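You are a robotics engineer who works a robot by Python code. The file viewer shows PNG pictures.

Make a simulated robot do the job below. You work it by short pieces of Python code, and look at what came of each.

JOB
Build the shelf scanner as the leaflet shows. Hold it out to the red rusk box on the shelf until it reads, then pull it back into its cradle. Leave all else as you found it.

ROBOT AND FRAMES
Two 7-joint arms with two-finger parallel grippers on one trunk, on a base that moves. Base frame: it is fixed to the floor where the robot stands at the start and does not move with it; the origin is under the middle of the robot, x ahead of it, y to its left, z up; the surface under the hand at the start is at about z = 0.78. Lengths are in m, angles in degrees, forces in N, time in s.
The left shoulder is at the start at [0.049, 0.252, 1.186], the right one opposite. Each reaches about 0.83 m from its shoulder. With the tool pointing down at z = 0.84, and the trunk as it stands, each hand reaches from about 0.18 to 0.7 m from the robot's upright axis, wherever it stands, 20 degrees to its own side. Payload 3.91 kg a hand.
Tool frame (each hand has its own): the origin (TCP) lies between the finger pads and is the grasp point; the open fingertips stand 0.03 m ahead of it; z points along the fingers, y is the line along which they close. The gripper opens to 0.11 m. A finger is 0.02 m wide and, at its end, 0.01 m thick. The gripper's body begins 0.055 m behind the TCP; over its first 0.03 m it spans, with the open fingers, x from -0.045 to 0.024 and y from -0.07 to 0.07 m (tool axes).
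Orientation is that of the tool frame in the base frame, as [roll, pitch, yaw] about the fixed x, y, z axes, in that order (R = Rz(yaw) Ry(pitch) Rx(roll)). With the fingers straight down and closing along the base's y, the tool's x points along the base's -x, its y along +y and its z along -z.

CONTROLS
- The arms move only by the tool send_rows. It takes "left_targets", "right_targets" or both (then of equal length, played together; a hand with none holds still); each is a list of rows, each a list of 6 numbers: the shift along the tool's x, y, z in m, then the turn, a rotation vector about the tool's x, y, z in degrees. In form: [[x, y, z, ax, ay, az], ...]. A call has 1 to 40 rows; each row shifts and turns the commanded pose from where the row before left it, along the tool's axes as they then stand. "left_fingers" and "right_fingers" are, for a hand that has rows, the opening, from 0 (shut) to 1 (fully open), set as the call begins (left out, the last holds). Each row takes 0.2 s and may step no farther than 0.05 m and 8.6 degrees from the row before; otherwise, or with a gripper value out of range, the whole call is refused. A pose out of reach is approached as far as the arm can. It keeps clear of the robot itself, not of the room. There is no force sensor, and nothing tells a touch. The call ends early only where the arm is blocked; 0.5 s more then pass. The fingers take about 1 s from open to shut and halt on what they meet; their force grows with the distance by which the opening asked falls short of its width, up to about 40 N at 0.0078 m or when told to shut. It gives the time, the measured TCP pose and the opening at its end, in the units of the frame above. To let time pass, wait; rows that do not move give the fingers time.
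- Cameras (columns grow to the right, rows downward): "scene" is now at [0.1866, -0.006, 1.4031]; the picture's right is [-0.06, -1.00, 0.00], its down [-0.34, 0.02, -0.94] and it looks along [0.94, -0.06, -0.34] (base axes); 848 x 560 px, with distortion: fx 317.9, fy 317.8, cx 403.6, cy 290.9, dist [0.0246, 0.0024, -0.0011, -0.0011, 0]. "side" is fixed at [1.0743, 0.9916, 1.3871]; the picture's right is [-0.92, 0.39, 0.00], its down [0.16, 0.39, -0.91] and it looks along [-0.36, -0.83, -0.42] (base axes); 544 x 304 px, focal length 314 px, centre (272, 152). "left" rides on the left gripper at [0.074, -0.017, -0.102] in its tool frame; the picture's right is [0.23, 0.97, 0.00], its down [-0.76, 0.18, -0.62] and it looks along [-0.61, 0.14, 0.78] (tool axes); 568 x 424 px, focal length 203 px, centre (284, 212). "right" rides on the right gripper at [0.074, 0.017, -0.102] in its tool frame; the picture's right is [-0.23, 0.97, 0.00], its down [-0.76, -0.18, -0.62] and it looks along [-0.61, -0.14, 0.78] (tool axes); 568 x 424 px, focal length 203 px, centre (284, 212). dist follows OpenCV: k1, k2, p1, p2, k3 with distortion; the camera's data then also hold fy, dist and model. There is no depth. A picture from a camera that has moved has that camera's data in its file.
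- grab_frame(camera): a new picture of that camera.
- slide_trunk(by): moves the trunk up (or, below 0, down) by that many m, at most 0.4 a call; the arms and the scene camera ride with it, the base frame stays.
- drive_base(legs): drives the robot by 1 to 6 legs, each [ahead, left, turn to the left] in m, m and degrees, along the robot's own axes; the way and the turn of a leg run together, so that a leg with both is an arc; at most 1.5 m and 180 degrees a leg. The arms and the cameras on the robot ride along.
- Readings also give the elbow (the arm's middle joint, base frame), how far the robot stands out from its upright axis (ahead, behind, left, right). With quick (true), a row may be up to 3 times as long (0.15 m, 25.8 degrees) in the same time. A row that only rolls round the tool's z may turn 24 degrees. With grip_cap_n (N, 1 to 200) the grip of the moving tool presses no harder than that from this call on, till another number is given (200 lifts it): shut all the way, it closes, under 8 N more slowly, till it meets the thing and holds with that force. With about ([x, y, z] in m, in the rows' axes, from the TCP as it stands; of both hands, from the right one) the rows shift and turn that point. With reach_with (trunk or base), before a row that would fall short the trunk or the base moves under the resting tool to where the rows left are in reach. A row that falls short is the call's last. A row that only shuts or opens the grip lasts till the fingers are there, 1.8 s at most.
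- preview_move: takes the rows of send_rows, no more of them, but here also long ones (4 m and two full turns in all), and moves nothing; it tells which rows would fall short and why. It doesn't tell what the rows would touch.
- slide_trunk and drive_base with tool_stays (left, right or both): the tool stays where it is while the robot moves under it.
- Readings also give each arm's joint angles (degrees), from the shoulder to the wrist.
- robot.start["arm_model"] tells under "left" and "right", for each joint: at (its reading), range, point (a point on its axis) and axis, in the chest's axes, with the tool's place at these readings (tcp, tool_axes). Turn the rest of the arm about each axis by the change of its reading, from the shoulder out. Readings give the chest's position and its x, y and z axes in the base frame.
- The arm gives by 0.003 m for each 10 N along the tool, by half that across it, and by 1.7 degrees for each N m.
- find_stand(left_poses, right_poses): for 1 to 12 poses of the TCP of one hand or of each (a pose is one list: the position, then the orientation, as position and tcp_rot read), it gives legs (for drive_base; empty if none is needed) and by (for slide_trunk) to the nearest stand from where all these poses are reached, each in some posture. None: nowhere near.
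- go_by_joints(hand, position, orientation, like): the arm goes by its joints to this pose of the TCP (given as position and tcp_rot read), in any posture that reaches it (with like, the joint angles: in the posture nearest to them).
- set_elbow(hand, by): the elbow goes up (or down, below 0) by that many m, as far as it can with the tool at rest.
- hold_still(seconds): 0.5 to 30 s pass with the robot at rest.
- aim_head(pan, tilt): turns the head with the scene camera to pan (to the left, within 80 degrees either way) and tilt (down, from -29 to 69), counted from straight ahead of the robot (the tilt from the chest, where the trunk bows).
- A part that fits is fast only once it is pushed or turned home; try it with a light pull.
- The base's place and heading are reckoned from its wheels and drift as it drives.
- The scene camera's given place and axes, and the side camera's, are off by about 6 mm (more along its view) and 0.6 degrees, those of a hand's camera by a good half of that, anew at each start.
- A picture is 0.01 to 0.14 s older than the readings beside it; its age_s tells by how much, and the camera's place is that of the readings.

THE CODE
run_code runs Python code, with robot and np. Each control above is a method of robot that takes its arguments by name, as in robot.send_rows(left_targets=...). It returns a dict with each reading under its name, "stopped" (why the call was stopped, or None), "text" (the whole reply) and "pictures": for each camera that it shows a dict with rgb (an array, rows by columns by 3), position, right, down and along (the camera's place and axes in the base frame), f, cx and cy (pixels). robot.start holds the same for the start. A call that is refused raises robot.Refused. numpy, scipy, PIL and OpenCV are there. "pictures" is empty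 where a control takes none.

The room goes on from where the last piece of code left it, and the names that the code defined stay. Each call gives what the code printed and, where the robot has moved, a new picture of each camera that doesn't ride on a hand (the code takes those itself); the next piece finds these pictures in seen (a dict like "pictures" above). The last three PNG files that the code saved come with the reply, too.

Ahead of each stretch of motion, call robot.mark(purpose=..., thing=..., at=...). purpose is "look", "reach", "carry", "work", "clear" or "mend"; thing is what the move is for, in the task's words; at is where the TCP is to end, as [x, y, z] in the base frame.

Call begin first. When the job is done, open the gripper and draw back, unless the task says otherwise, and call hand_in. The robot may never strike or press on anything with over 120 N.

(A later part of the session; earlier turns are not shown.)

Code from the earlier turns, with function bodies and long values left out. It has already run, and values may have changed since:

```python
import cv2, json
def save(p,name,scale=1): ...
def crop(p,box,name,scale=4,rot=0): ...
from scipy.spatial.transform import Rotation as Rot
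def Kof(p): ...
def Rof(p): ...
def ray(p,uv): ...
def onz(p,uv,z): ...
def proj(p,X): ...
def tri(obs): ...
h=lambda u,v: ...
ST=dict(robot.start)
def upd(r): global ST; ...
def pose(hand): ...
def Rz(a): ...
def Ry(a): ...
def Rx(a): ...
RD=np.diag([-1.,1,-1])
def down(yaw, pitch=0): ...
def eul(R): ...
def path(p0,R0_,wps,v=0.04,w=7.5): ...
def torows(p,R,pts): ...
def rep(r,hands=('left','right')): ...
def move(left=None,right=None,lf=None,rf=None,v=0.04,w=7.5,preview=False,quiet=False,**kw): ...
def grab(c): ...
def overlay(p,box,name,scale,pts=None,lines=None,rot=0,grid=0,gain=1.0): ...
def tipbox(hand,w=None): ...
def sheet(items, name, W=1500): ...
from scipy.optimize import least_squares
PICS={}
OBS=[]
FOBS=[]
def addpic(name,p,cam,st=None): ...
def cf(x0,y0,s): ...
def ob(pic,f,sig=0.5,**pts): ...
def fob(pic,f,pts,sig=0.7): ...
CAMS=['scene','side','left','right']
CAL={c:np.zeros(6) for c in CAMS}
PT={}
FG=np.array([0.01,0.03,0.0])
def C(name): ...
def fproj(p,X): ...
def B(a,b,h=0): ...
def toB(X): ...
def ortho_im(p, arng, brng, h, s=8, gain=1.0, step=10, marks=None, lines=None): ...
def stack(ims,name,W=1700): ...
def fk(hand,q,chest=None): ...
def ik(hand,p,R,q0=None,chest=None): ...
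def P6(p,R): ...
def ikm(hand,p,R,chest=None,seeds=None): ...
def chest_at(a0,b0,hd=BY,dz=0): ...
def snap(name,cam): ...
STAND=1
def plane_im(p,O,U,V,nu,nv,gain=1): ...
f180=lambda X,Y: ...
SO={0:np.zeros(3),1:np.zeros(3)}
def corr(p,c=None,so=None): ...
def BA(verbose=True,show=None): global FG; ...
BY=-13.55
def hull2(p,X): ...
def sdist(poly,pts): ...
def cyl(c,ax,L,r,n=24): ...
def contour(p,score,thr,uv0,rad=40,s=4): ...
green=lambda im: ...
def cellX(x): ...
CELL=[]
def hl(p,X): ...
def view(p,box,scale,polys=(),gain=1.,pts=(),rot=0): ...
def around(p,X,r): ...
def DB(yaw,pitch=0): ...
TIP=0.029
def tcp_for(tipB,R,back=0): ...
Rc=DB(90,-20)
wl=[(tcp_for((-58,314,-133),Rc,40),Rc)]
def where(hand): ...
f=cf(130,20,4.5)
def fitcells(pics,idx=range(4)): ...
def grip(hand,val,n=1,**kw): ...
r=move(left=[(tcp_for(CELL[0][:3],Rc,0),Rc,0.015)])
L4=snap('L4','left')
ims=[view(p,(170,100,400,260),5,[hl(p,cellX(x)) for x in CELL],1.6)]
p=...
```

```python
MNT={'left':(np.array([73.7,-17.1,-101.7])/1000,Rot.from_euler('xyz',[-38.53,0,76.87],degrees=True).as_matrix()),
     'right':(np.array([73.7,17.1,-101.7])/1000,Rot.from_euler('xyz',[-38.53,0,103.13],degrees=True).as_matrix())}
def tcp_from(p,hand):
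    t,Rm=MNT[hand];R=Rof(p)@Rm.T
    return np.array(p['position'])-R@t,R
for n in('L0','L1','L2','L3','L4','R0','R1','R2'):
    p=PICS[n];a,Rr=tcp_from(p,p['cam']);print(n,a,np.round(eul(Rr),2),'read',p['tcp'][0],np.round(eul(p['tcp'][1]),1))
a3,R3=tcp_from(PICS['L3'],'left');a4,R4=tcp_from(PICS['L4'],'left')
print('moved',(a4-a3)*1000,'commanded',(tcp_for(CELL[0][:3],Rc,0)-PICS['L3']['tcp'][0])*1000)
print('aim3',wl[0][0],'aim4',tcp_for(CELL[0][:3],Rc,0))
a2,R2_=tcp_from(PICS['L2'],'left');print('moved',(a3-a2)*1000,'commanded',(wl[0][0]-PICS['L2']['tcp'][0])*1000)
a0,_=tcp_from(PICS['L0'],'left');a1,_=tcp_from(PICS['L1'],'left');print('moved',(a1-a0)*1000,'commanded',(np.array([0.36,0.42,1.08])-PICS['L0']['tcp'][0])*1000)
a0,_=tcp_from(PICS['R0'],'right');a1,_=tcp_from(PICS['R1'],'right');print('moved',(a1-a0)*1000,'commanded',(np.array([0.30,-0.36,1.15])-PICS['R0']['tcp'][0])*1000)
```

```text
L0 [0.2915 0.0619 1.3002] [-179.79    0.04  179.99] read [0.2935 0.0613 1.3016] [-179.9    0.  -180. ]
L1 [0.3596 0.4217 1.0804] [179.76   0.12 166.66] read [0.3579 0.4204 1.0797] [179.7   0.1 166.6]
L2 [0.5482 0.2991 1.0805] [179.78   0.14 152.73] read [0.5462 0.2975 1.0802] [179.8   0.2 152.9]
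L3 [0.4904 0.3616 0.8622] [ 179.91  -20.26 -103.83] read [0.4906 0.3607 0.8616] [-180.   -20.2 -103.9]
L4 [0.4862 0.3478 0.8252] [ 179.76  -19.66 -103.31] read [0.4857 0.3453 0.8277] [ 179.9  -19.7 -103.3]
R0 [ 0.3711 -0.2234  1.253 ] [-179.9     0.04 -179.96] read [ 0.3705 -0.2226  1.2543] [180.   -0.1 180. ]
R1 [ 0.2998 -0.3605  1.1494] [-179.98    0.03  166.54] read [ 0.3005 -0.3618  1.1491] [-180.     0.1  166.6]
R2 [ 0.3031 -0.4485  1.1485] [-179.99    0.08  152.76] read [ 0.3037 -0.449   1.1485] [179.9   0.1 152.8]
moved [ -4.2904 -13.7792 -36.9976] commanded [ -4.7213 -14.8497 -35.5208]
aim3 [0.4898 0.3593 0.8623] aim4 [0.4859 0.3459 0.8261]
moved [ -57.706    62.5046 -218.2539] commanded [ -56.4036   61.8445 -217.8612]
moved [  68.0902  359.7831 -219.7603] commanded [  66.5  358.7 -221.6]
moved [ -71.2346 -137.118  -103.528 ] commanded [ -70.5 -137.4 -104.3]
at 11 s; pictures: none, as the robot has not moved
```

```python
for n,p in PICS.items():
    if p['cam'] in MNT: p['tcp']=tcp_from(p,p['cam'])
_addpic=addpic
def addpic(name,p,cam,st=None):
    _addpic(name,p,cam,st)
    if cam in MNT: PICS[name]['tcp']=tcp_from(p,cam)
POSE={}
def pose(hand):
    if POSE.get(hand,(None,))[0]!=ST['clock']: POSE[hand]=(ST['clock'],tcp_from(grab(hand),hand))
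    return POSE[hand][1]
f=cf(170,100,5)
ob('L4',f,0.4,trFR=(363,225),trNR=(799,324))
fob('L4',f,{(1,-1):(346,289),(1,1):(804,386),(-1,1):(760,487)})
BA(False)
fitcells(['L1','L2','L3','S1','S2','SD'])
for k in('postR','postL','pR0','pL0','pR2','pL2','cR0','cL3','trFR','trNR'): print(k,np.round(toB(PT[k]),1))
print(where('left'))
r=grip('left',0.0)
L5=snap('L5','left');p=C('L5')
view(p,(170,100,400,260),5,[hl(p,cellX(x)) for x in CELL],1.6).save('a.png')
```

```text
scene [ 1.1 -7.8  4.4] [-0.13  0.36  0.01] +- [1.  1.1 0.9] [0.14 0.07 0.04]
side [ 0.8  0.  -1.8] [ 0.01 -0.16  0.11] +- [3.9 4.2 3.3] [0.18 0.17 0.24]
left [ 0.5  1.3 -6.3] [-0.54 -0.14  0.18] +- [0.3 0.6 1. ] [0.09 0.06 0.05]
right [-2.5 -0.5  4.8] [ 0.01 -0.25  0.03] +- [0.4 0.7 0.9] [0.11 0.09 0.05]
stand 0 [ 1.3971 -1.3825] 0.16060451344870413
finger [0.0099 0.0289 0.0018] rms 0.6656324846858678
postL [  0.4 110.4  37.9] [0.4 0.5 1.1] [('R0', -0.2, -1.4), ('SD', 0.1, -1.1)]
lens2 [ 140.8  123.  -124.2] [1.5 1.  2.4] [('R0', 1.2, 0.9)]
NR [ -48.7 -173.9    2.4] [1.  0.9 2. ] [('R0', 0.9, -1.1)]
trNR [ -92.9  298.1 -139.3] [0.4 0.4 1.5] [('L3', -1.4, -0.0)]
lidFL [   4.7  546.9 -125. ] [0.8 0.9 1.9] [('SD', 1.7, 0.1)]
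lidNR [ -91.   489.3 -125. ] [0.6 0.8 1.8] [('S2', 0.2, 1.2)]
[ -58.9  314.2 -130.5   -0.1   49.2   13.7] 0.3701437552679824
[ -57.2  346.8 -130.8   -0.2   49.4   13.7] 0.3909551036195318
[ -58.8  378.4 -130.9   -0.1   49.2   13.8] 0.3358567808996097
[ -54.7  410.7 -130.9    0.1   49.2   13.7] 0.3357774877929058
postR [  -0.2 -109.3   39.2]
postL [  0.4 110.4  37.9]
pR0 [-29.7 154.8   3.6]
pL0 [-29.7 182.9   3.2]
pR2 [ 10.3 154.9   3.6]
pL2 [ 10.2 182.7   3.4]
cR0 [-29.5 141.5  10.7]
cL3 [ 29.9 195.9  10.2]
trFR [ -24.4  297.7 -137.2]
trNR [ -92.9  298.1 -139.3]
(array([ -58.6,  315.7, -133.3]), array([ 0.2, 19.7, 90.2]))
t=12.3 stopped=None
 left [0.4857, 0.3453, 0.8276] [179.9, -19.7, -103.3] w=0.0485 q=[93.4, 95.9, -107.4, 114.2, -81.0, 51.9, -81.0]
(array([ -58.6,  315.7, -133.3]), array([ 0.2, 19.7, 90.2]))
at 12 s; pictures: scene, side, a.png
```

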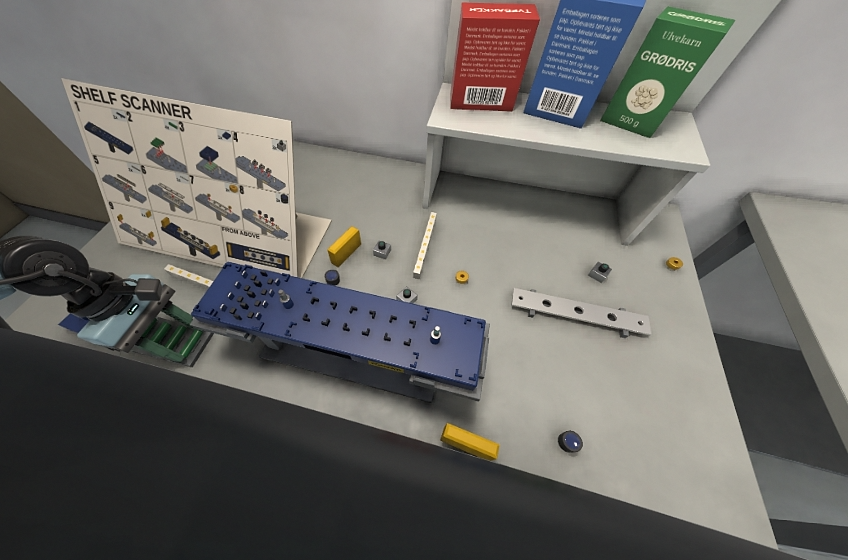

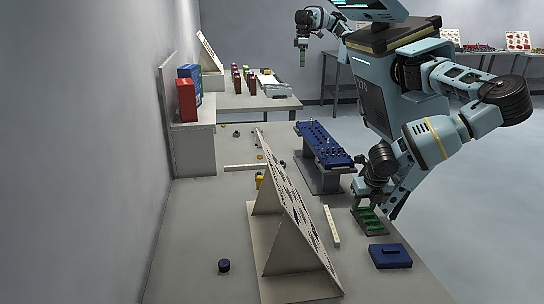

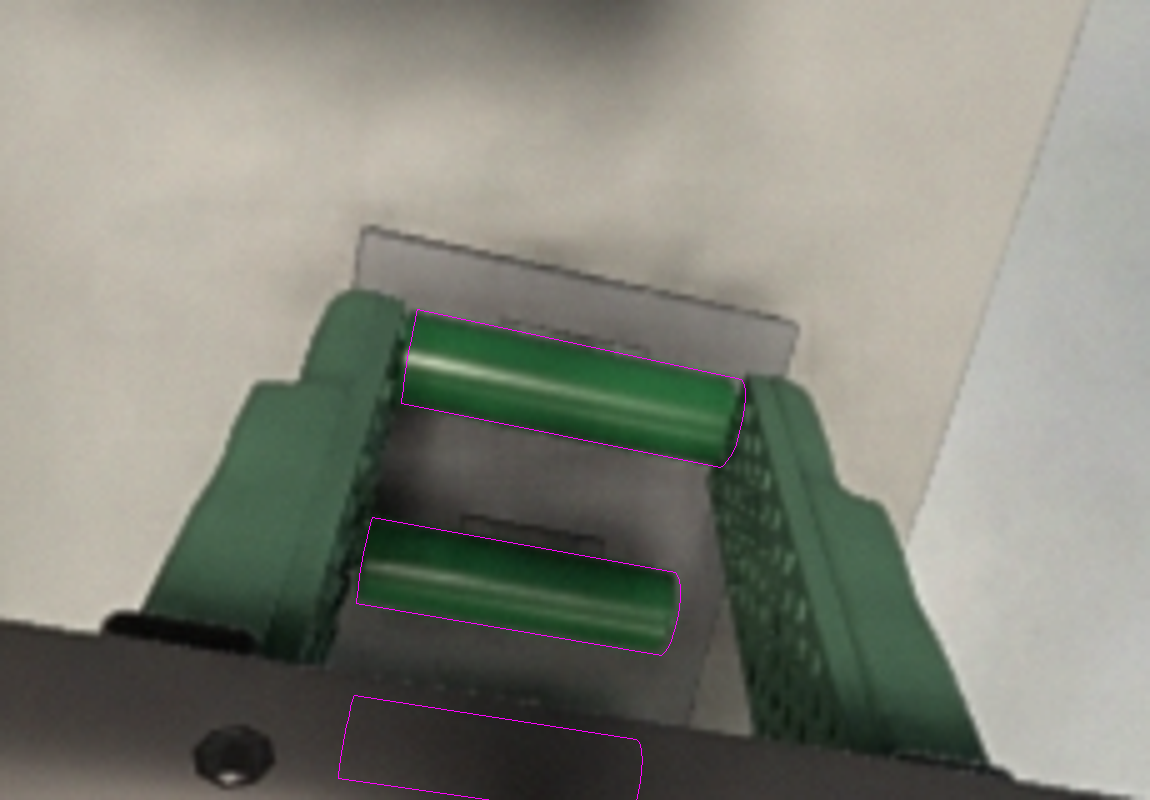

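```python
_path=path
def path(p0,R0_,wps,v=0.04,w=7.5):
    pts=[(np.array(p0,float),R0_)]+_path(p0,R0_,wps,v,w)
    if len(wps)<2 or len(pts)<4: return pts[1:]
    out=[]
    for i in range(1,len(pts)-1):
        (a,A),(b,Bm),(c,Cm)=pts[i-1],pts[i],pts[i+1]
        rv=(Rot.from_matrix(Bm.T@A).as_rotvec()+Rot.from_matrix(Bm.T@Cm).as_rotvec())*0.2
        out.append((0.2*a+0.6*b+0.2*c,Bm@Rot.from_rotvec(rv).as_matrix()))
    return out+[pts[-1]]
BO=B(0.2,0.6,0.8)
for c in CELL: c[:3]-=[0.2,0.6,0.8]
tp,tR=pose('left');HELD=tR.T@(B(*CELL[0][:3])-tp);print('cell in tool',HELD*1000)
def at(pB,R,off): return B(*pB)-R@np.array(off)
BAYB=168.2
wl=[(at((-58,324,-100),Rc,HELD),Rc,0.025),(at((-35,300,20),DB(50,-8),HELD),DB(50,-8)),(at((22,200,48),DB(8),HELD),DB(8)),(at((30,BAYB,28),DB(0),HELD),DB(0),0.025)]
move(left=wl,preview=True)
robot.mark(purpose='carry',thing='cell 1',at=at((30,BAYB,9.5),DB(0),HELD).tolist())
r=move(left=wl);print(where('left'))
L6=snap('L6','left');p=C('L6');tp,tR=p['tcp']
PADS=[k for k in PT if k[:2] in('pR','pL','cR','cL')]
view(p,(150,50,410,250),5.5,[hl(p,cyl(tp+tR@HELD,tR[:,1],0.05,0.007))],1.6,pts=fproj(p,[PT[k] for k in PADS+['postL']])).save('a.png')
```

```text
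cell in tool [ 2.3556  0.2819 26.9052]
every row is in reach
t=16.0 stopped=None
 left [0.5349, 0.1704, 0.9907] [-179.9, 0.2, 166.5] w=0.0485 q=[109.1, 67.7, -89.4, 128.5, -91.4, 89.3, -118.8]
(array([ 30.8, 165. ,  28.4]), array([-0.2, -0.1,  0.1]))
at 16 s; pictures: scene, side, a.png
```

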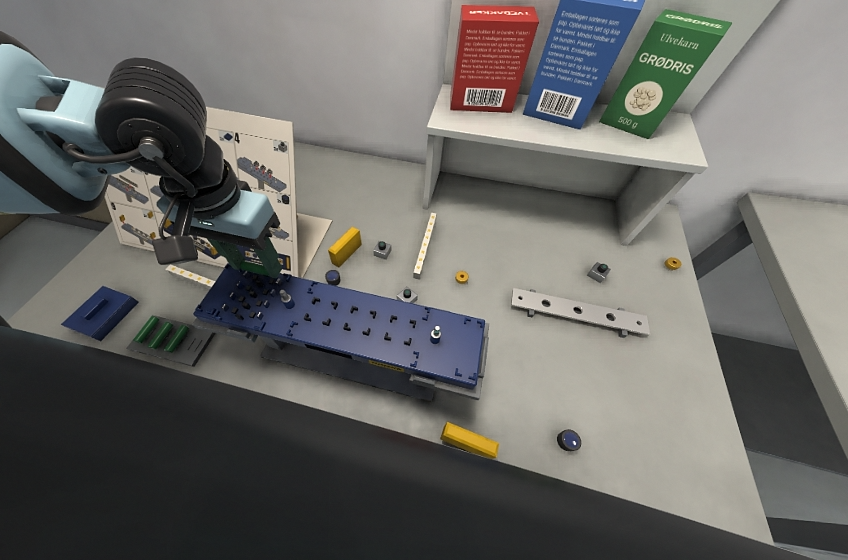

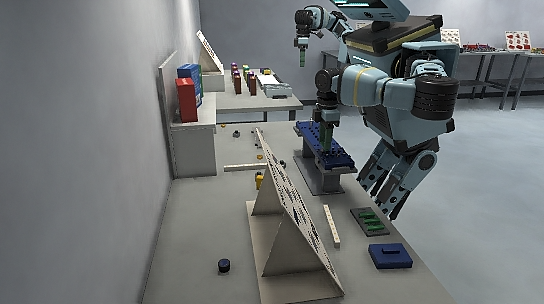

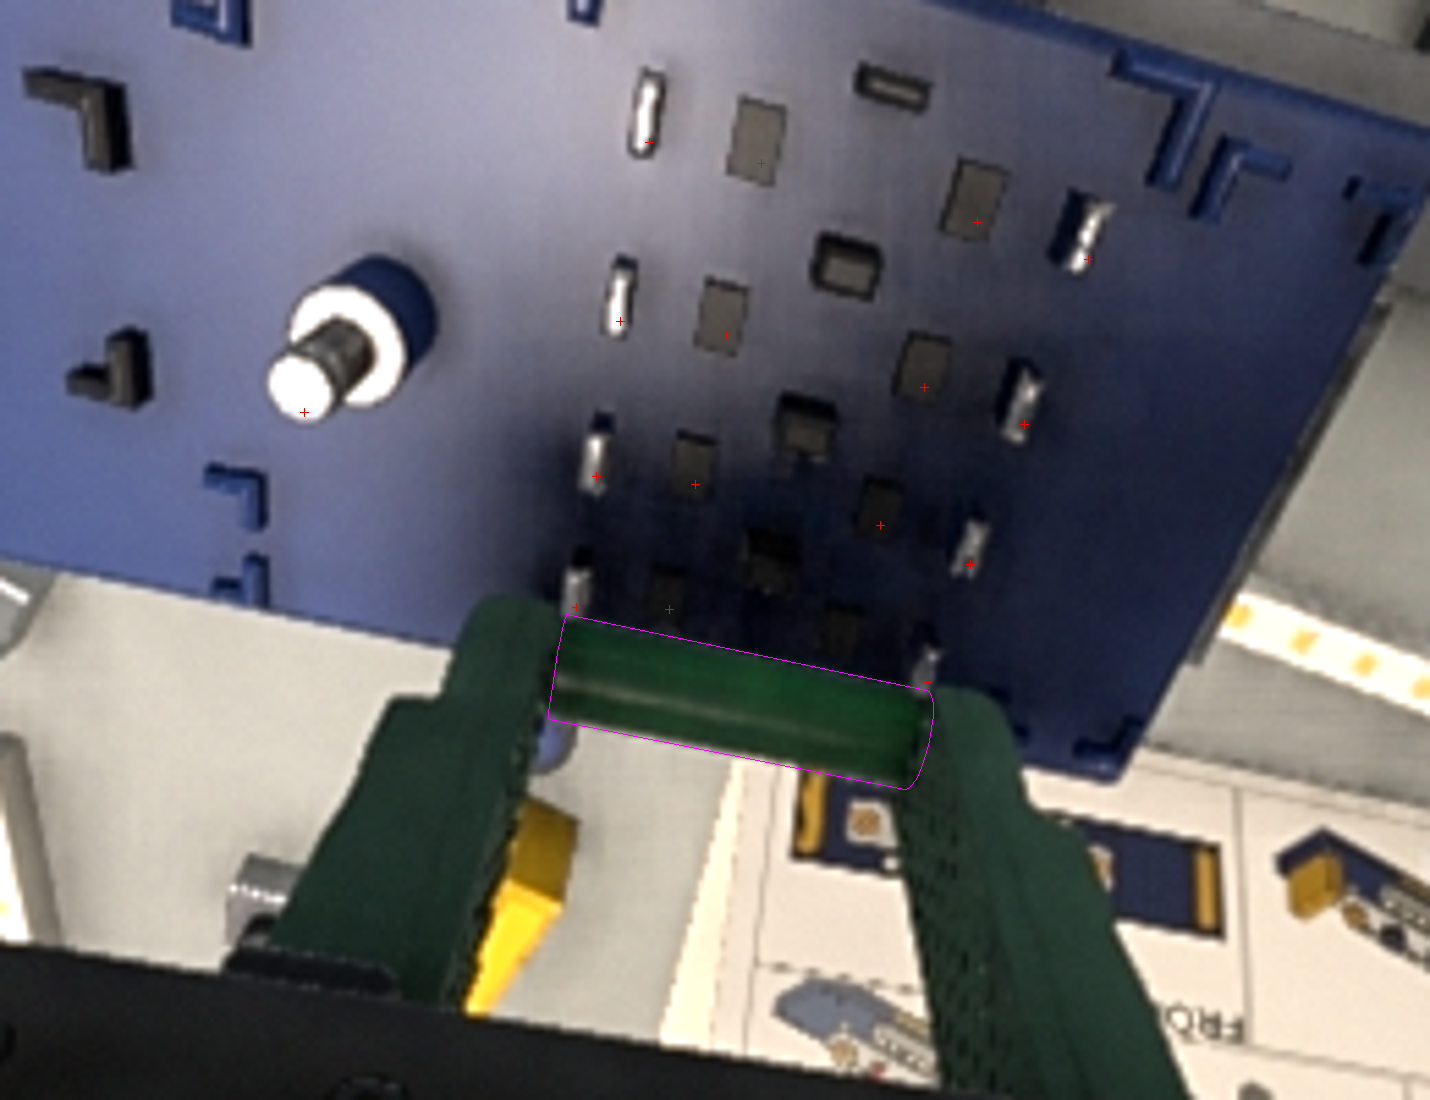

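```python
def T(p,R): M=np.eye(4);M[:3,:3]=R;M[:3,3]=p;return M
def TE(p,e): return T(np.array(p),Rot.from_euler('xyz',e,degrees=True).as_matrix())
def dT(A,Bm): return np.r_[(Bm[:3,3]-A[:3,3])@Rz(BY)*1000,np.degrees(Rot.from_matrix(Bm[:3,:3]@A[:3,:3].T).as_rotvec())@Rz(BY)]
inv=np.linalg.inv
rd={'L2':TE([0.5462,0.2975,1.0802],[179.8,0.2,152.9]),'L3':TE([0.4906,0.3607,0.8616],[-180,-20.2,-103.9]),'L4':TE([0.4857,0.3453,0.8277],[179.9,-19.7,-103.3]),'L6':TE(ST['left_position'],ST['left_tcp_rot'])}
cd={n:T(*PICS[n]['tcp']) for n in rd}
D={'L2':np.eye(4)}
D['L3']=inv(rd['L2'])@T([0.4898,0.3593,0.8623],Rc)
D['L4']=D['L3']@inv(rd['L3'])@T([0.4859,0.3459,0.8261],Rc)
D['L6']=D['L4']@inv(T(*PICS['L5']['tcp']))@T(*wl[-1][:2])
def Tx(x): return T(x[:3]/1000,Rot.from_rotvec(np.radians(x[3:])).as_matrix())
s=least_squares(lambda x:np.concatenate([dT(rd['L2']@Tx(x)@D[n],m[n])*[1,1,1,5,5,5] for n in rd for m in(rd,cd)]),np.zeros(6))
CM={n:rd['L2']@Tx(s.x)@D[n] for n in rd}
for n in rd: print(n,'read-cmd',np.round(dT(CM[n],rd[n]),2),'cam-cmd',np.round(dT(CM[n],cd[n]),2))
print(ST['left_joint angles'],ST['chest position'])
overlay(L6,(190,50,370,190),'a.png',8,gain=2.4)
```

```text
L2 read-cmd [-0.07 -0.94 -0.05  0.01 -0.05  0.23] cam-cmd [ 1.46  1.05  0.2   0.04 -0.    0.06]
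L3 read-cmd [ 0.4   0.36 -0.82 -0.19 -0.05 -0.12] cam-cmd [ 0.05  1.18 -0.22 -0.25  0.04 -0.09]
L4 read-cmd [ 0.35 -0.39  0.84  0.11  0.04  0.09] cam-cmd [ 0.21  2.15 -1.66  0.14  0.17  0.04]
L6 read-cmd [-1.46 -2.36  1.49  0.05 -0.07  0.09] cam-cmd [-0.94 -1.06  0.23 -0.03  0.06  0.15]
[109.1, 67.7, -89.4, 128.5, -91.4, 89.3, -118.8] [0.1274, -0.032, 1.1953]
at 16 s; pictures: a.png
```

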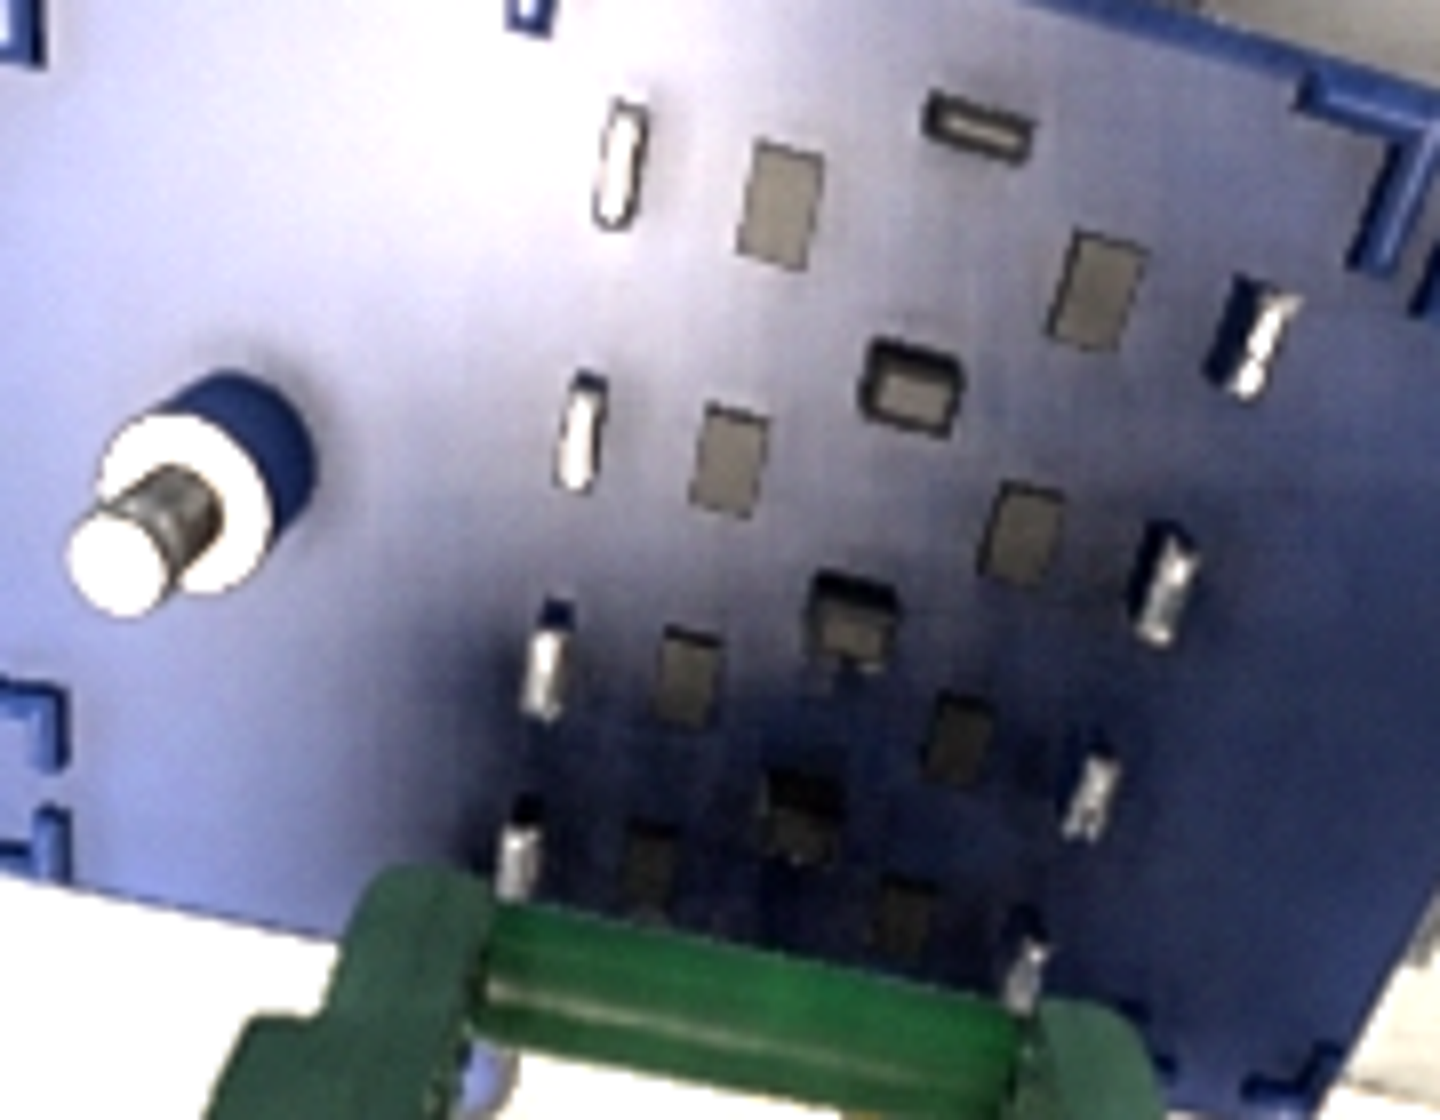

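```python
def Tavg(Ts,ws):
    ws=np.array(ws,float)/np.sum(ws)
    return T(sum(w*M[:3,3] for w,M in zip(ws,Ts)),Rot.from_matrix([M[:3,:3] for M in Ts]).mean(weights=ws).as_matrix())
def reading(hand): return TE(ST[hand+'_position'],ST[hand+'_tcp_rot'])
def refit(ch):
    if not ch['S']: return
    Dl=ch['S'][-1][0];X0=ch['X']@Dl
    s=least_squares(lambda x:np.concatenate([dT(X0@Tx(x)@inv(Dl)@Dk,M)*[1,1,1,8,8,8] for Dk,M in ch['S']]),np.zeros(6),loss='soft_l1',f_scale=2)
    ch['X']=X0@Tx(s.x)@inv(Dl)
CH={}
def meas(hand): return Tavg([reading(hand),T(*tcp_from(grab(hand),hand))],[1,1])
def newchain(hand):
    M=meas(hand);CH[hand]=dict(X=M,D=np.eye(4),S=[(np.eye(4),M)])
CH['left']=dict(X=CM['L2'],D=D['L6'],S=[(D[n],Tavg([rd[n],cd[n]],[1,1])) for n in rd]);newchain('right')
def cmd(hand): return CH[hand]['X']@CH[hand]['D']
def pose(hand): M=cmd(hand);return M[:3,3].copy(),M[:3,:3].copy()
def setpose(p):
    # nominal pose of a hand picture from the commanded track and the readings
    if 'ch' in p: M=Tavg([p['ch']['X']@p['D'],p['M']],[0.75,0.25])
    else: M=p['M']
    t,Rm=MNT[p['cam']];p['tcp']=(M[:3,3],M[:3,:3]);p['position']=M[:3,3]+M[:3,:3]@t;p['R']=M[:3,:3]@Rm
    p['right'],p['down'],p['along']=p['R'].T
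old={'L0':TE([0.2935,0.0613,1.3016],[-179.9,0,180]),'L1':TE([0.3579,0.4204,1.0797],[179.7,0.1,166.6]),'R0':TE([0.3705,-0.2226,1.2543],[180,-0.1,180]),'R1':TE([0.3005,-0.3618,1.1491],[180,0.1,166.6]),'R2':TE([0.3037,-0.449,1.1485],[179.9,0.1,152.8])}
for n,M in old.items(): PICS[n]['M']=Tavg([M,T(*PICS[n]['tcp'])],[1,1]);PICS[n]['ps']=0.8;setpose(PICS[n])
for n,m in[('L2','L2'),('L3','L3'),('L4','L4'),('L5','L4'),('L6','L6')]:
    PICS[n].update(M=Tavg([rd[m],cd[m]],[1,1]),ch=CH['left'],D=D[m],ps=0.45);setpose(PICS[n])
def snap(name,cam,free=True):
    p=grab(cam);_addpic(name,p,cam);q=PICS[name];q['stand']=STAND
    if cam in MNT:
        q['M']=Tavg([reading(cam),T(*tcp_from(p,cam))],[1,1]);q['ps']=0.8
        if free: q.update(ch=CH[cam],D=CH[cam]['D'].copy(),ps=0.45)
        setpose(q)
    return C(name)
def rowT(r): return T(np.array(r[:3]),Rot.from_rotvec(np.radians(r[3:])).as_matrix())
def move(left=None,right=None,lf=None,rf=None,v=0.04,w=7.5,preview=False,free=True,**kw):
    args={};rows={}
    for hd,wps in(('left',left),('right',right)):
        if wps is not None:
            p,R=pose(hd);rows[hd]=torows(p,R,path(p,R,wps,v,w))
    n=max(len(x) for x in rows.values())
    for hd in rows: args[hd+'_targets']=rows[hd]+[[0.]*6]*(n-len(rows[hd]))
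    if preview:
        r=robot.preview_move(**args);print(n,'rows:',r['text']);return r
    if lf is not None: args['left_fingers']=lf
    if rf is not None: args['right_fingers']=rf
    r=upd(robot.send_rows(**args,**kw))
    for hd in rows:
        ch=CH[hd]
        for row in rows[hd]: ch['D']=ch['D']@rowT(row)
        M=meas(hd);d=dT(cmd(hd),M)
        if r['stopped']: print('STOPPED',r['stopped'],r['text'][:600]);newchain(hd)
        elif free and np.abs(d[:3]).max()<3.5: ch['S'].append((ch['D'].copy(),M));refit(ch)
        print('t=%.1f'%r['clock'],hd,'tip',*where(hd),'meas-cmd',np.round(d,1),'w=%.1f'%(r[hd+'_grip_width']*1000),'q',np.round(r[hd+'_joint angles']).astype(int).tolist())
    return r
def grip(hand,val,n=1,**kw):
    r=upd(robot.send_rows(**{hand+'_targets':[[0.]*6]*n,hand+'_fingers':val},**kw))
    print('t=%.1f'%r['clock'],hand,'grip w=%.1f'%(r[hand+'_grip_width']*1000),'meas-cmd',np.round(dT(cmd(hand),meas(hand)),1),r['stopped']);return r
PO={}
def corr(p,c=None,so=None,po=None):
    c=CAL[p['cam']] if c is None else c
    po=PO.get(p['name'],np.zeros(6)) if po is None else po
    if 'R' not in p: p['R']=Rof(p)
    q=dict(p);R=p['R'];pos=np.array(p['position'])
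    Q=cv2.Rodrigues(po[3:].copy())[0];piv=p['tcp'][0] if 'tcp' in p else pos
    pos=piv+po[:3]+Q@(pos+R@c[:3]-piv);R2=Q@R@cv2.Rodrigues(c[3:].copy())[0]
    s=0 if p['cam']=='side' else p.get('stand',0)
    o=(SO if so is None else so)[s]
    Z=np.array([[np.cos(o[2]),-np.sin(o[2]),0],[np.sin(o[2]),np.cos(o[2]),0],[0,0,1]])
    q['position']=Z@pos+[o[0],o[1],0];q['right'],q['down'],q['along']=(Z@R2).T;q['R']=Z@R2
    if 'tcp' in p: q['tcp']=(Z@(piv+po[:3])+[o[0],o[1],0],Z@Q@p['tcp'][1])
    return q
def BA(show=()):
    global FG
    for p in PICS.values():
        if 'M' in p: setpose(p)
    cnt={}
    for o in OBS: cnt[o[1]]=cnt.get(o[1],0)+1
    names=[k for k in cnt if cnt[k]>1]
    for k in names:
        if k not in PT: PT[k]=tri([(C(o[0]),o[2]) for o in OBS if o[1]==k])[0]
    obs=[o for o in OBS if o[1] in names];idx={k:i for i,k in enumerate(names)}
    by={}
    for o in obs: by.setdefault(o[0],[]).append(o)
    pn=list(by);SO[STAND]=np.zeros(3);sts=[s for s in SO if s!=STAND];n1=27+3*len(sts);n0=n1+6*len(pn)
    x0=np.r_[np.concatenate([CAL[c] for c in CAMS]),FG,np.concatenate([SO[s] for s in sts]),np.concatenate([PO.get(n,np.zeros(6)) for n in pn]),np.concatenate([PT[k] for k in names])]
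    pre={n:([idx[o[1]] for o in os],np.array([o[2] for o in os]),np.array([o[3] for o in os])[:,None]) for n,os in by.items()}
    psig=np.concatenate([np.r_[[PICS[n].get('ps',1.0)/1000]*3,[np.radians(0.07)]*3] for n in pn])
    cache={}
    def res(x):
        cal={c:x[6*i:6*i+6] for i,c in enumerate(CAMS)};fg=x[24:27];P=x[n0:].reshape(-1,3)
        so={s:x[27+3*i:30+3*i] for i,s in enumerate(sts)};so[STAND]=np.zeros(3)
        r=[]
        for j,n in enumerate(pn):
            ii,uv,sg=pre[n];po=x[n1+6*j:n1+6*j+6];key=np.r_[cal[PICS[n]['cam']],x[27:n1],po,P[ii].ravel()].tobytes()
            if key not in cache: cache[key]=((fproj(corr(PICS[n],cal[PICS[n]['cam']],so,po),P[ii])-uv)/sg).ravel()
            r.append(cache[key])
        key=x[12:27].tobytes()
        if key not in cache:
            rr=[]
            for n,sx,sy,uv,sig in FOBS:
                q=corr(PICS[n],cal[PICS[n]['cam']]);p,R=q['tcp'];X=p+R@np.array([sx*fg[0],sy*(PICS[n]['w']/2+fg[2]),fg[1]])
                rr.append((fproj(q,X)[0]-uv)/sig)
            cache[key]=np.concatenate(rr)
        r.append(cache[key])
        for c in CAMS:
            k=1 if c in('scene','side') else 0.6
            r.append(cal[c]/(k*np.array([.005,.005,.01,.01,.01,.01])))
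        r.append((fg-[0.01,0.03,0.0005])/[0.001,0.001,0.001]);r.append(x[27:n1]/0.03);r.append(x[n1:n0]/psig)
        return np.concatenate(r)
    s=least_squares(res,x0,loss='soft_l1',f_scale=2,x_scale=0.001,max_nfev=15)
    x=s.x;cov=np.linalg.inv(s.jac.T@s.jac);sd=np.sqrt(np.diag(cov))
    for i,c in enumerate(CAMS):
        CAL[c]=x[6*i:6*i+6]
        if c in MNT: print(c,np.round(CAL[c][:3]*1000,1),np.round(np.degrees(CAL[c][3:]),2),'+-',np.round(sd[6*i:6*i+3]*1000,1),np.round(np.degrees(sd[6*i+3:6*i+6]),2))
    for i,st in enumerate(sts): SO[st]=x[27+3*i:30+3*i]
    for j,n in enumerate(pn): PO[n]=x[n1+6*j:n1+6*j+6]
    FG=x[24:27];print('finger',FG,'rms %.2f'%np.sqrt(np.mean(s.fun**2)),{n:np.round(PO[n][:3]@Rz(BY)*1000,1).tolist() for n in pn[-3:]})
    for k in names: PT[k]=x[n0+3*idx[k]:n0+3+3*idx[k]]
    for k in names:
        bad=[(o[0],)+tuple(np.round(fproj(C(o[0]),PT[k])[0]-o[2],1).tolist()) for o in obs if o[1]==k and np.abs(fproj(C(o[0]),PT[k])[0]-o[2]).max()>1.8]
        if bad or k.startswith(show): print(k,np.round(toB(PT[k]),1),np.round(sd[n0+3*idx[k]:n0+3+3*idx[k]]*1000,1),bad or '')
f=cf(190,50,8)
ob('L6',f,0.25,pR0=(780,205),pL0=(1097,291),pR1=(729,462),pL1=(1021,537),pR2=(688,682),pL2=(957,744),pR3=(650,872),pL3=(903,924),postL=(118,566))
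ob('L6',f,0.6,cR0=(618,168),cL0=(1262,344),cR1=(581,440),cL1=(1168,597),cR2=(546,675),cL2=(1092,797))
BA(('p','cR0','cL0','tr'))
fitcells(['L1','L2','L3','L4','S1','S2','SD'],[0,1]);fitcells(['L1','L2','L3','S1','S2','SD'],[2,3])
```

```text
left [ 0.7  1.3 -3.5] [-0.32 -0.14  0.1 ] +- [0.3 0.7 1.3] [0.13 0.1  0.09]
right [-2.4 -1.   6.9] [ 0.   -0.24 -0.17] +- [0.5 0.8 1.2] [0.16 0.13 0.08]
finger [0.0097 0.0294 0.0012] rms 0.48 {'L3': [0.3, -0.1, -0.1], 'L4': [-0.2, 0.6, 0.0], 'L6': [-0.2, -0.6, 0.1]}
postR [   0.  -110.    34.8] [0.8 0.8 1.6] 
postL [ -0.5 109.8  35.1] [0.5 0.5 1.4] 
trNR [ -93.8  296.3 -141.9] [0.5 0.5 1.6] 
trNL [ -94.2  424.9 -141.4] [0.7 0.9 2. ] 
trFR [ -25.   296.1 -140. ] [0.4 0.5 1.9] 
trFL [ -24.8  425.7 -141.1] [0.9 0.9 2.2] 
pR0 [-30.4 153.6   0.8] [0.5 0.4 1.4] 
pL0 [-30.5 181.5   0.3] [0.5 0.4 1.4] 
pR1 [-10.6 153.6   0.7] [0.5 0.4 1.4] 
pL1 [-10.4 181.5   0.4] [0.5 0.4 1.4] 
pR2 [  9.5 153.9   0.7] [0.5 0.5 1.5] 
pL2 [  9.5 181.5   0.5] [0.5 0.4 1.5] 
pR3 [ 29.3 153.8   1.4] [0.6 0.5 1.5] 
cR0 [-30.3 140.4   7.9] [0.5 0.5 1.5] 
cL0 [-30.6 194.7   7.4] [0.5 0.5 1.6] 
pL3 [ 29.6 181.7   0.5] [0.8 0.5 1.8] 
[ -59.2  312.7 -133.2   -0.    49.    13.7] 0.3194505909410958
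[ -57.8  345.6 -133.5   -0.    49.1   13.8] 0.389748740367722
[ -59.3  376.8 -133.3    0.1   49.1   13.8] 0.35488115736471193
[ -56.   408.3 -132.6   -0.    48.7   13.8] 0.35742241407990055
at 16 s; pictures: none, as the robot has not moved
```

```python
MODEL={'postR':(0,-110,37),'postL':(0,110,37)}
for i in range(4): MODEL['pR%d'%i]=(-30+20*i,153.8,2.5);MODEL['pL%d'%i]=(-30+20*i,181.7,2.5)
CELLW=[B(*c[:3]) for c in CELL]
def boardfit():
    global BO,BY
    ks=[k for k in MODEL if k in PT]
    s=least_squares(lambda x:np.concatenate([x[:3]+Rz(x[3])@np.array(MODEL[k])-PT[k]*1000 for k in ks]),np.r_[BO*1000,BY])
    BO=s.x[:3]/1000;BY=s.x[3];print('board',BO,round(BY,2),'rms',np.round(np.sqrt(np.mean(s.fun**2)),2))
boardfit()
for c,w in zip(CELL,CELLW): c[:3]=toB(w)
tp,tR=C('L4')['tcp'];HELD=tR.T@(CELLW[0]-tp);print('held',HELD*1000,'cells',[np.round(c[:3],1) for c in CELL])
HELD[1]=0
BAYB=167.7
r=move(left=[(at((30,BAYB,19),DB(0),HELD),DB(0),0.01)])
p=snap('L7','left');tp,tR=p['tcp']
view(p,(200,90,370,220),8,[hl(p,cyl(tp+tR@HELD,tR[:,1],0.05,0.007))],2.4,pts=fproj(p,[PT[k] for k in PADS+['postL']])).save('a.png')
```

```text
board [0.4669 0.0182 0.9301] -13.44 rms 0.2
held [ 0.6415  0.1464 29.9289] cells [array([ -58.5,  313. , -131.3]), array([ -56.9,  345.8, -131.6]), array([ -58.4,  377. , -131.4]), array([ -55.1,  408.6, -130.7])]
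t=16.7 left tip [ 30.5 167.8  20.2] [-0. -0.  0.] meas-cmd [-0.9 -0.1  1.  -0.2 -0.1  0.1] w=48.5 q [108, 68, -90, 128, -93, 88, -119]
at 17 s; pictures: scene, side, a.png
```

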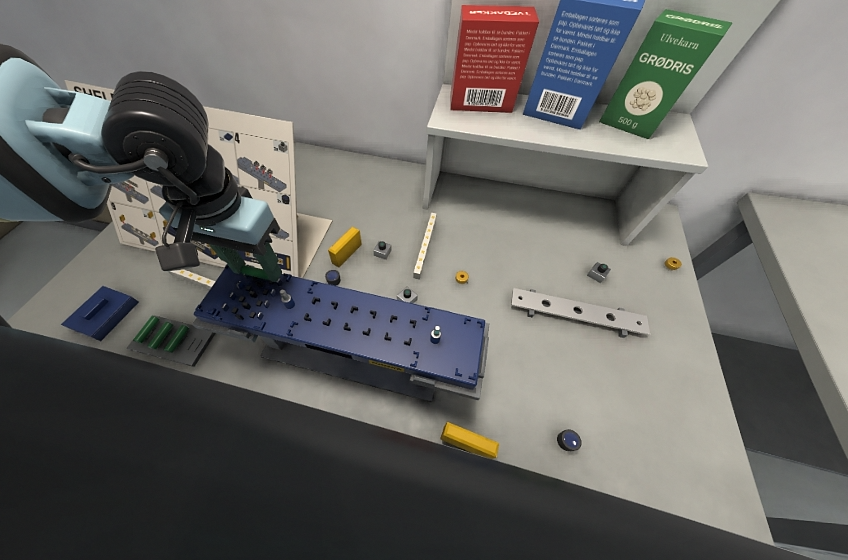

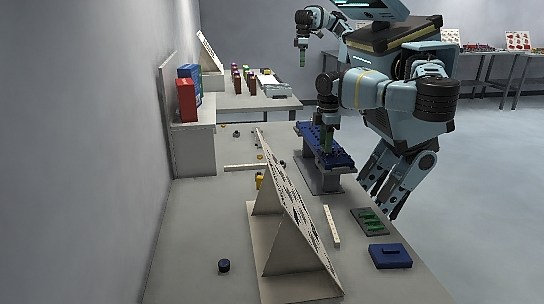

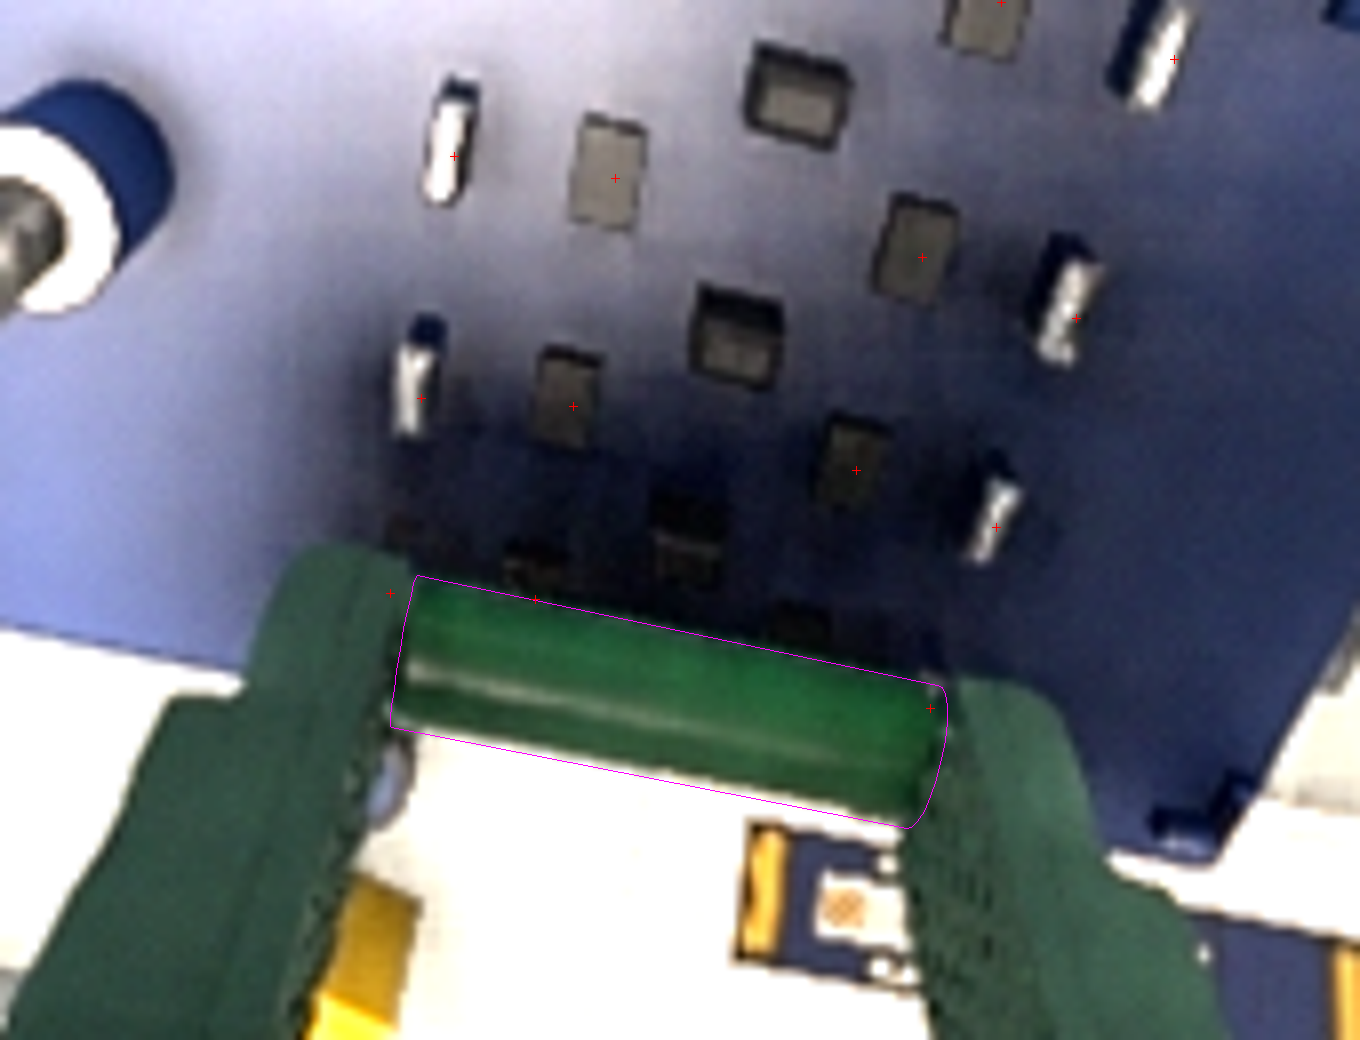

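```python
def locate(name,f,pts,rot=False,sig=(2,2,2)):
    # board-relative place of the hand from picks of known points; returns true minus commanded (board mm)
    p=PICS[name];X=np.array([B(*MODEL[k]) if k in MODEL else (PT[k] if isinstance(k,str) else B(*k)) for k in pts]);uv=np.array([f(*v) for v in pts.values()])
    def res(x): return np.r_[((fproj(corr(p,po=np.r_[x[:3]/1000,np.radians(x[3:])]),X)-uv)/0.25).ravel(),x[:3]/sig,x[3:]/0.07]
    s=least_squares(res,np.zeros(6),loss='soft_l1',f_scale=2);PO[name]=np.r_[s.x[:3]/1000,np.radians(s.x[3:])]
    M=T(*C(name)['tcp']);d=dT(cmd(p['cam']),M)
    print('seen tip',np.round(toB(M[:3,3]+M[:3,2]*TIP),1),'true-cmd',np.round(d,2),'rms',np.round(np.sqrt(np.mean(s.fun[:-6]**2))*0.25,2));return d[:3]
d=locate('L7',cf(200,90,8),dict(pR1=(608,175),pL1=(915,252),pR2=(567,402),pL2=(851,465)))
robot.mark(purpose='work',thing='cell 1',at=at((30,BAYB,9.5),DB(0),HELD).tolist())
r=move(left=[(at(np.array([30,BAYB,15])-d*[1,1,0],DB(0),HELD),DB(0),0.004),(at(np.array([30,BAYB,4.5])-d*[1,1,0],DB(0),HELD),DB(0),0.003)],free=False)
p=snap('L8','left',False);tp,tR=p['tcp']
view(p,(200,90,370,220),8,[hl(p,cyl(tp+tR@HELD,tR[:,1],0.05,0.007))],2.4,pts=fproj(p,[PT[k] for k in PADS+['postL']])).save('a.png')
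```

```text
seen tip [ 30.3 168.3  21.3] true-cmd [-0.22  0.58  1.11 -0.03 -0.01 -0.01] rms 0.11
t=18.0 left tip [ 30.9 167.1   5.4] [-0.  0.  0.] meas-cmd [-1.   0.2  6.3 -0.1 -0.1  0.1] w=48.5 q [107, 68, -90, 128, -94, 87, -119]
at 18 s; pictures: scene, side, a.png
```

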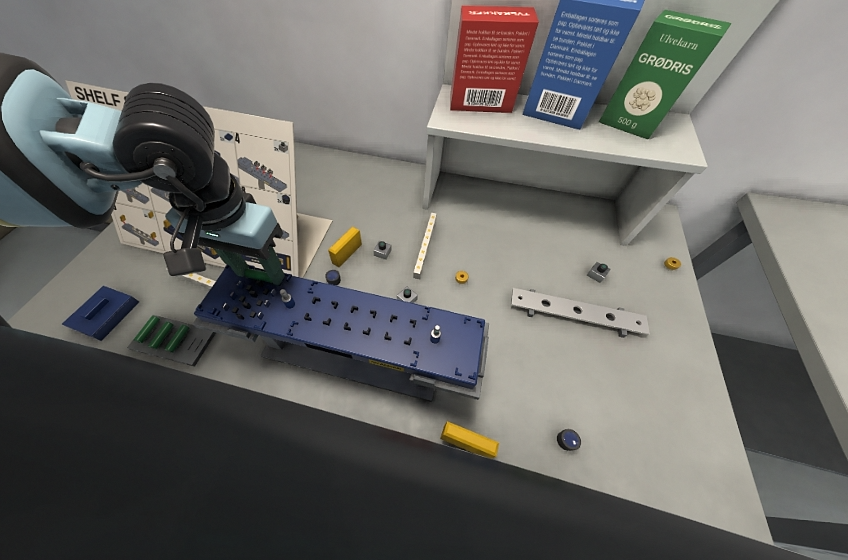

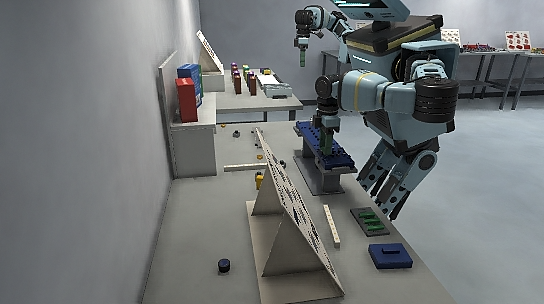

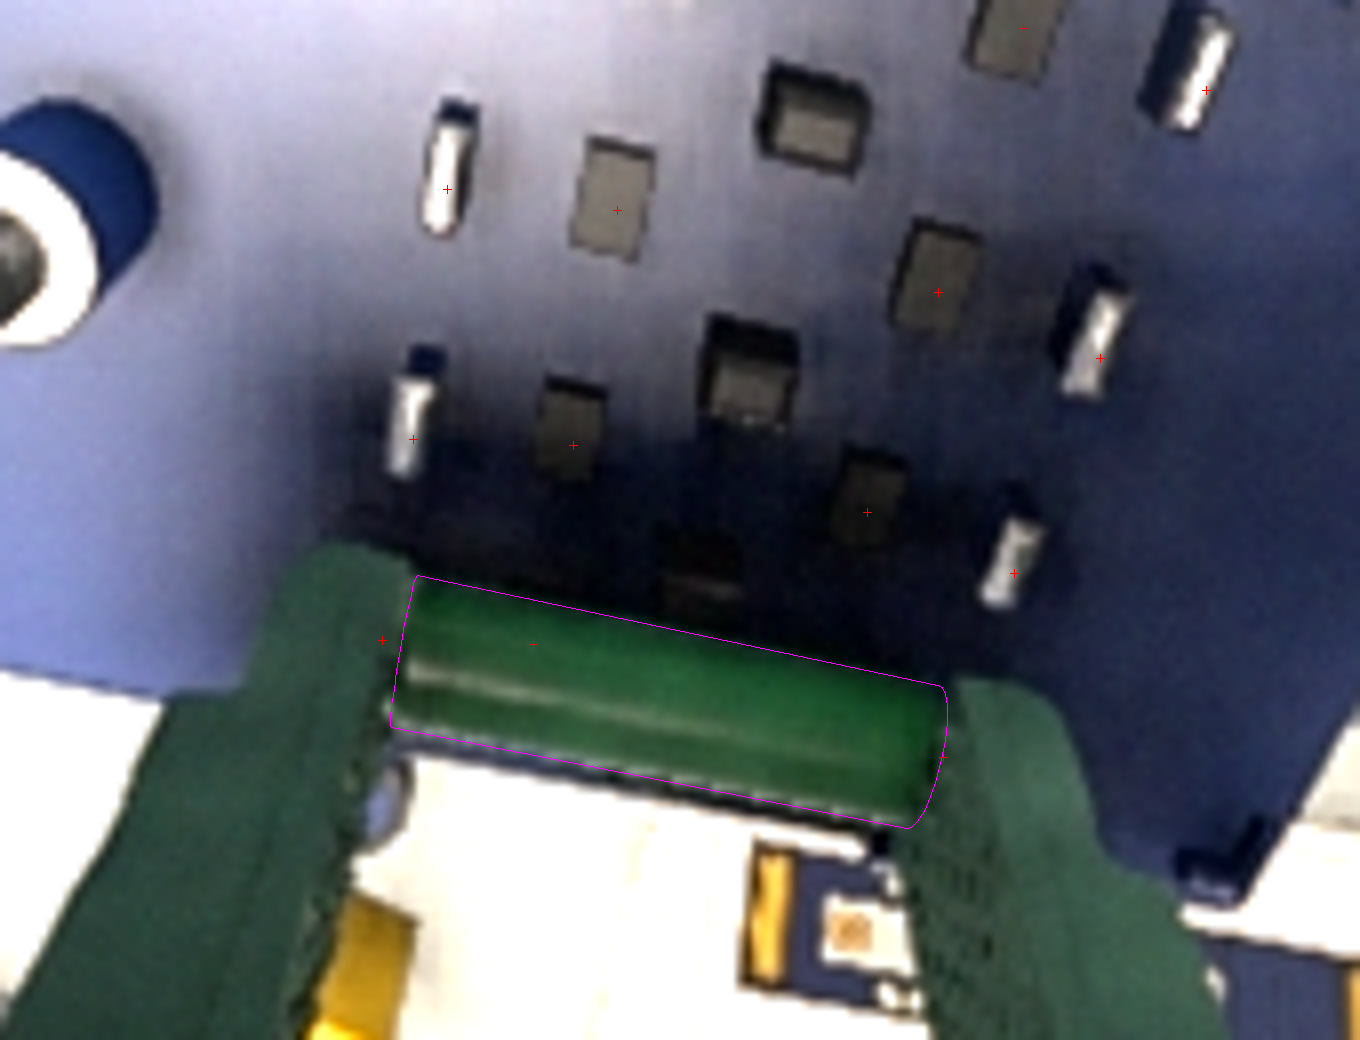

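```python
d=locate('L8',cf(200,90,8),dict(pR1=(613,203),pL1=(934,282),pR2=(571,440),pL2=(866,507)))
tp,tR=C('L8')['tcp'];print('cell axis',toB(tp+tR@HELD))
print([ (k,np.round(toB(PT[k]),1).tolist()) for k in PADS if k[0]=='c'])
p=C('L8')
def box(c,size,yaw=0):
    s=np.array([[i,j,k] for i in(-.5,.5) for j in(-.5,.5) for k in(0,1)])*size
    return np.array([B(*(np.array(c)+Rz(yaw)@x)) for x in s])
EDG=[(0,1),(2,3),(4,5),(6,7),(0,2),(2,6),(6,4),(4,0),(1,3),(3,7),(7,5),(5,1)]
def wire(p,X): uv=fproj(p,X);return [uv[list(e)] for e in EDG]
def bays(p):
    out=[]
    for a in(-30,-10,10):
        for b in(140.5,194.9): out+=wire(p,box((a,b,0),(8,3,10)))
        for b in(153.8,181.7): out+=wire(p,box((a,b,0),(9,6,2.5)))
        out+=wire(p,box((a+10,BAYB,0),(5,8,9)))
    return out
view(p,(235,55,385,180),9,bays(p),2.4).save('a.png')
```

```text
seen tip [ 30.4 167.7  12.1] true-cmd [-0.54  0.63  6.7  -0.11 -0.05  0.11] rms 0.24
cell axis [ 29.7105 167.6916  11.2035]
[('cR0', [-29.9, 140.5, 9.7]), ('cL0', [-30.0, 194.9, 9.3]), ('cR1', [-10.2, 140.5, 9.2]), ('cL1', [-9.7, 194.7, 9.7]), ('cR2', [9.9, 140.5, 9.6]), ('cL2', [9.7, 194.5, 9.7]), ('cR3', [29.4, 140.0, 9.3]), ('cL3', [29.6, 194.8, 9.2])]
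at 18 s; pictures: a.png
```

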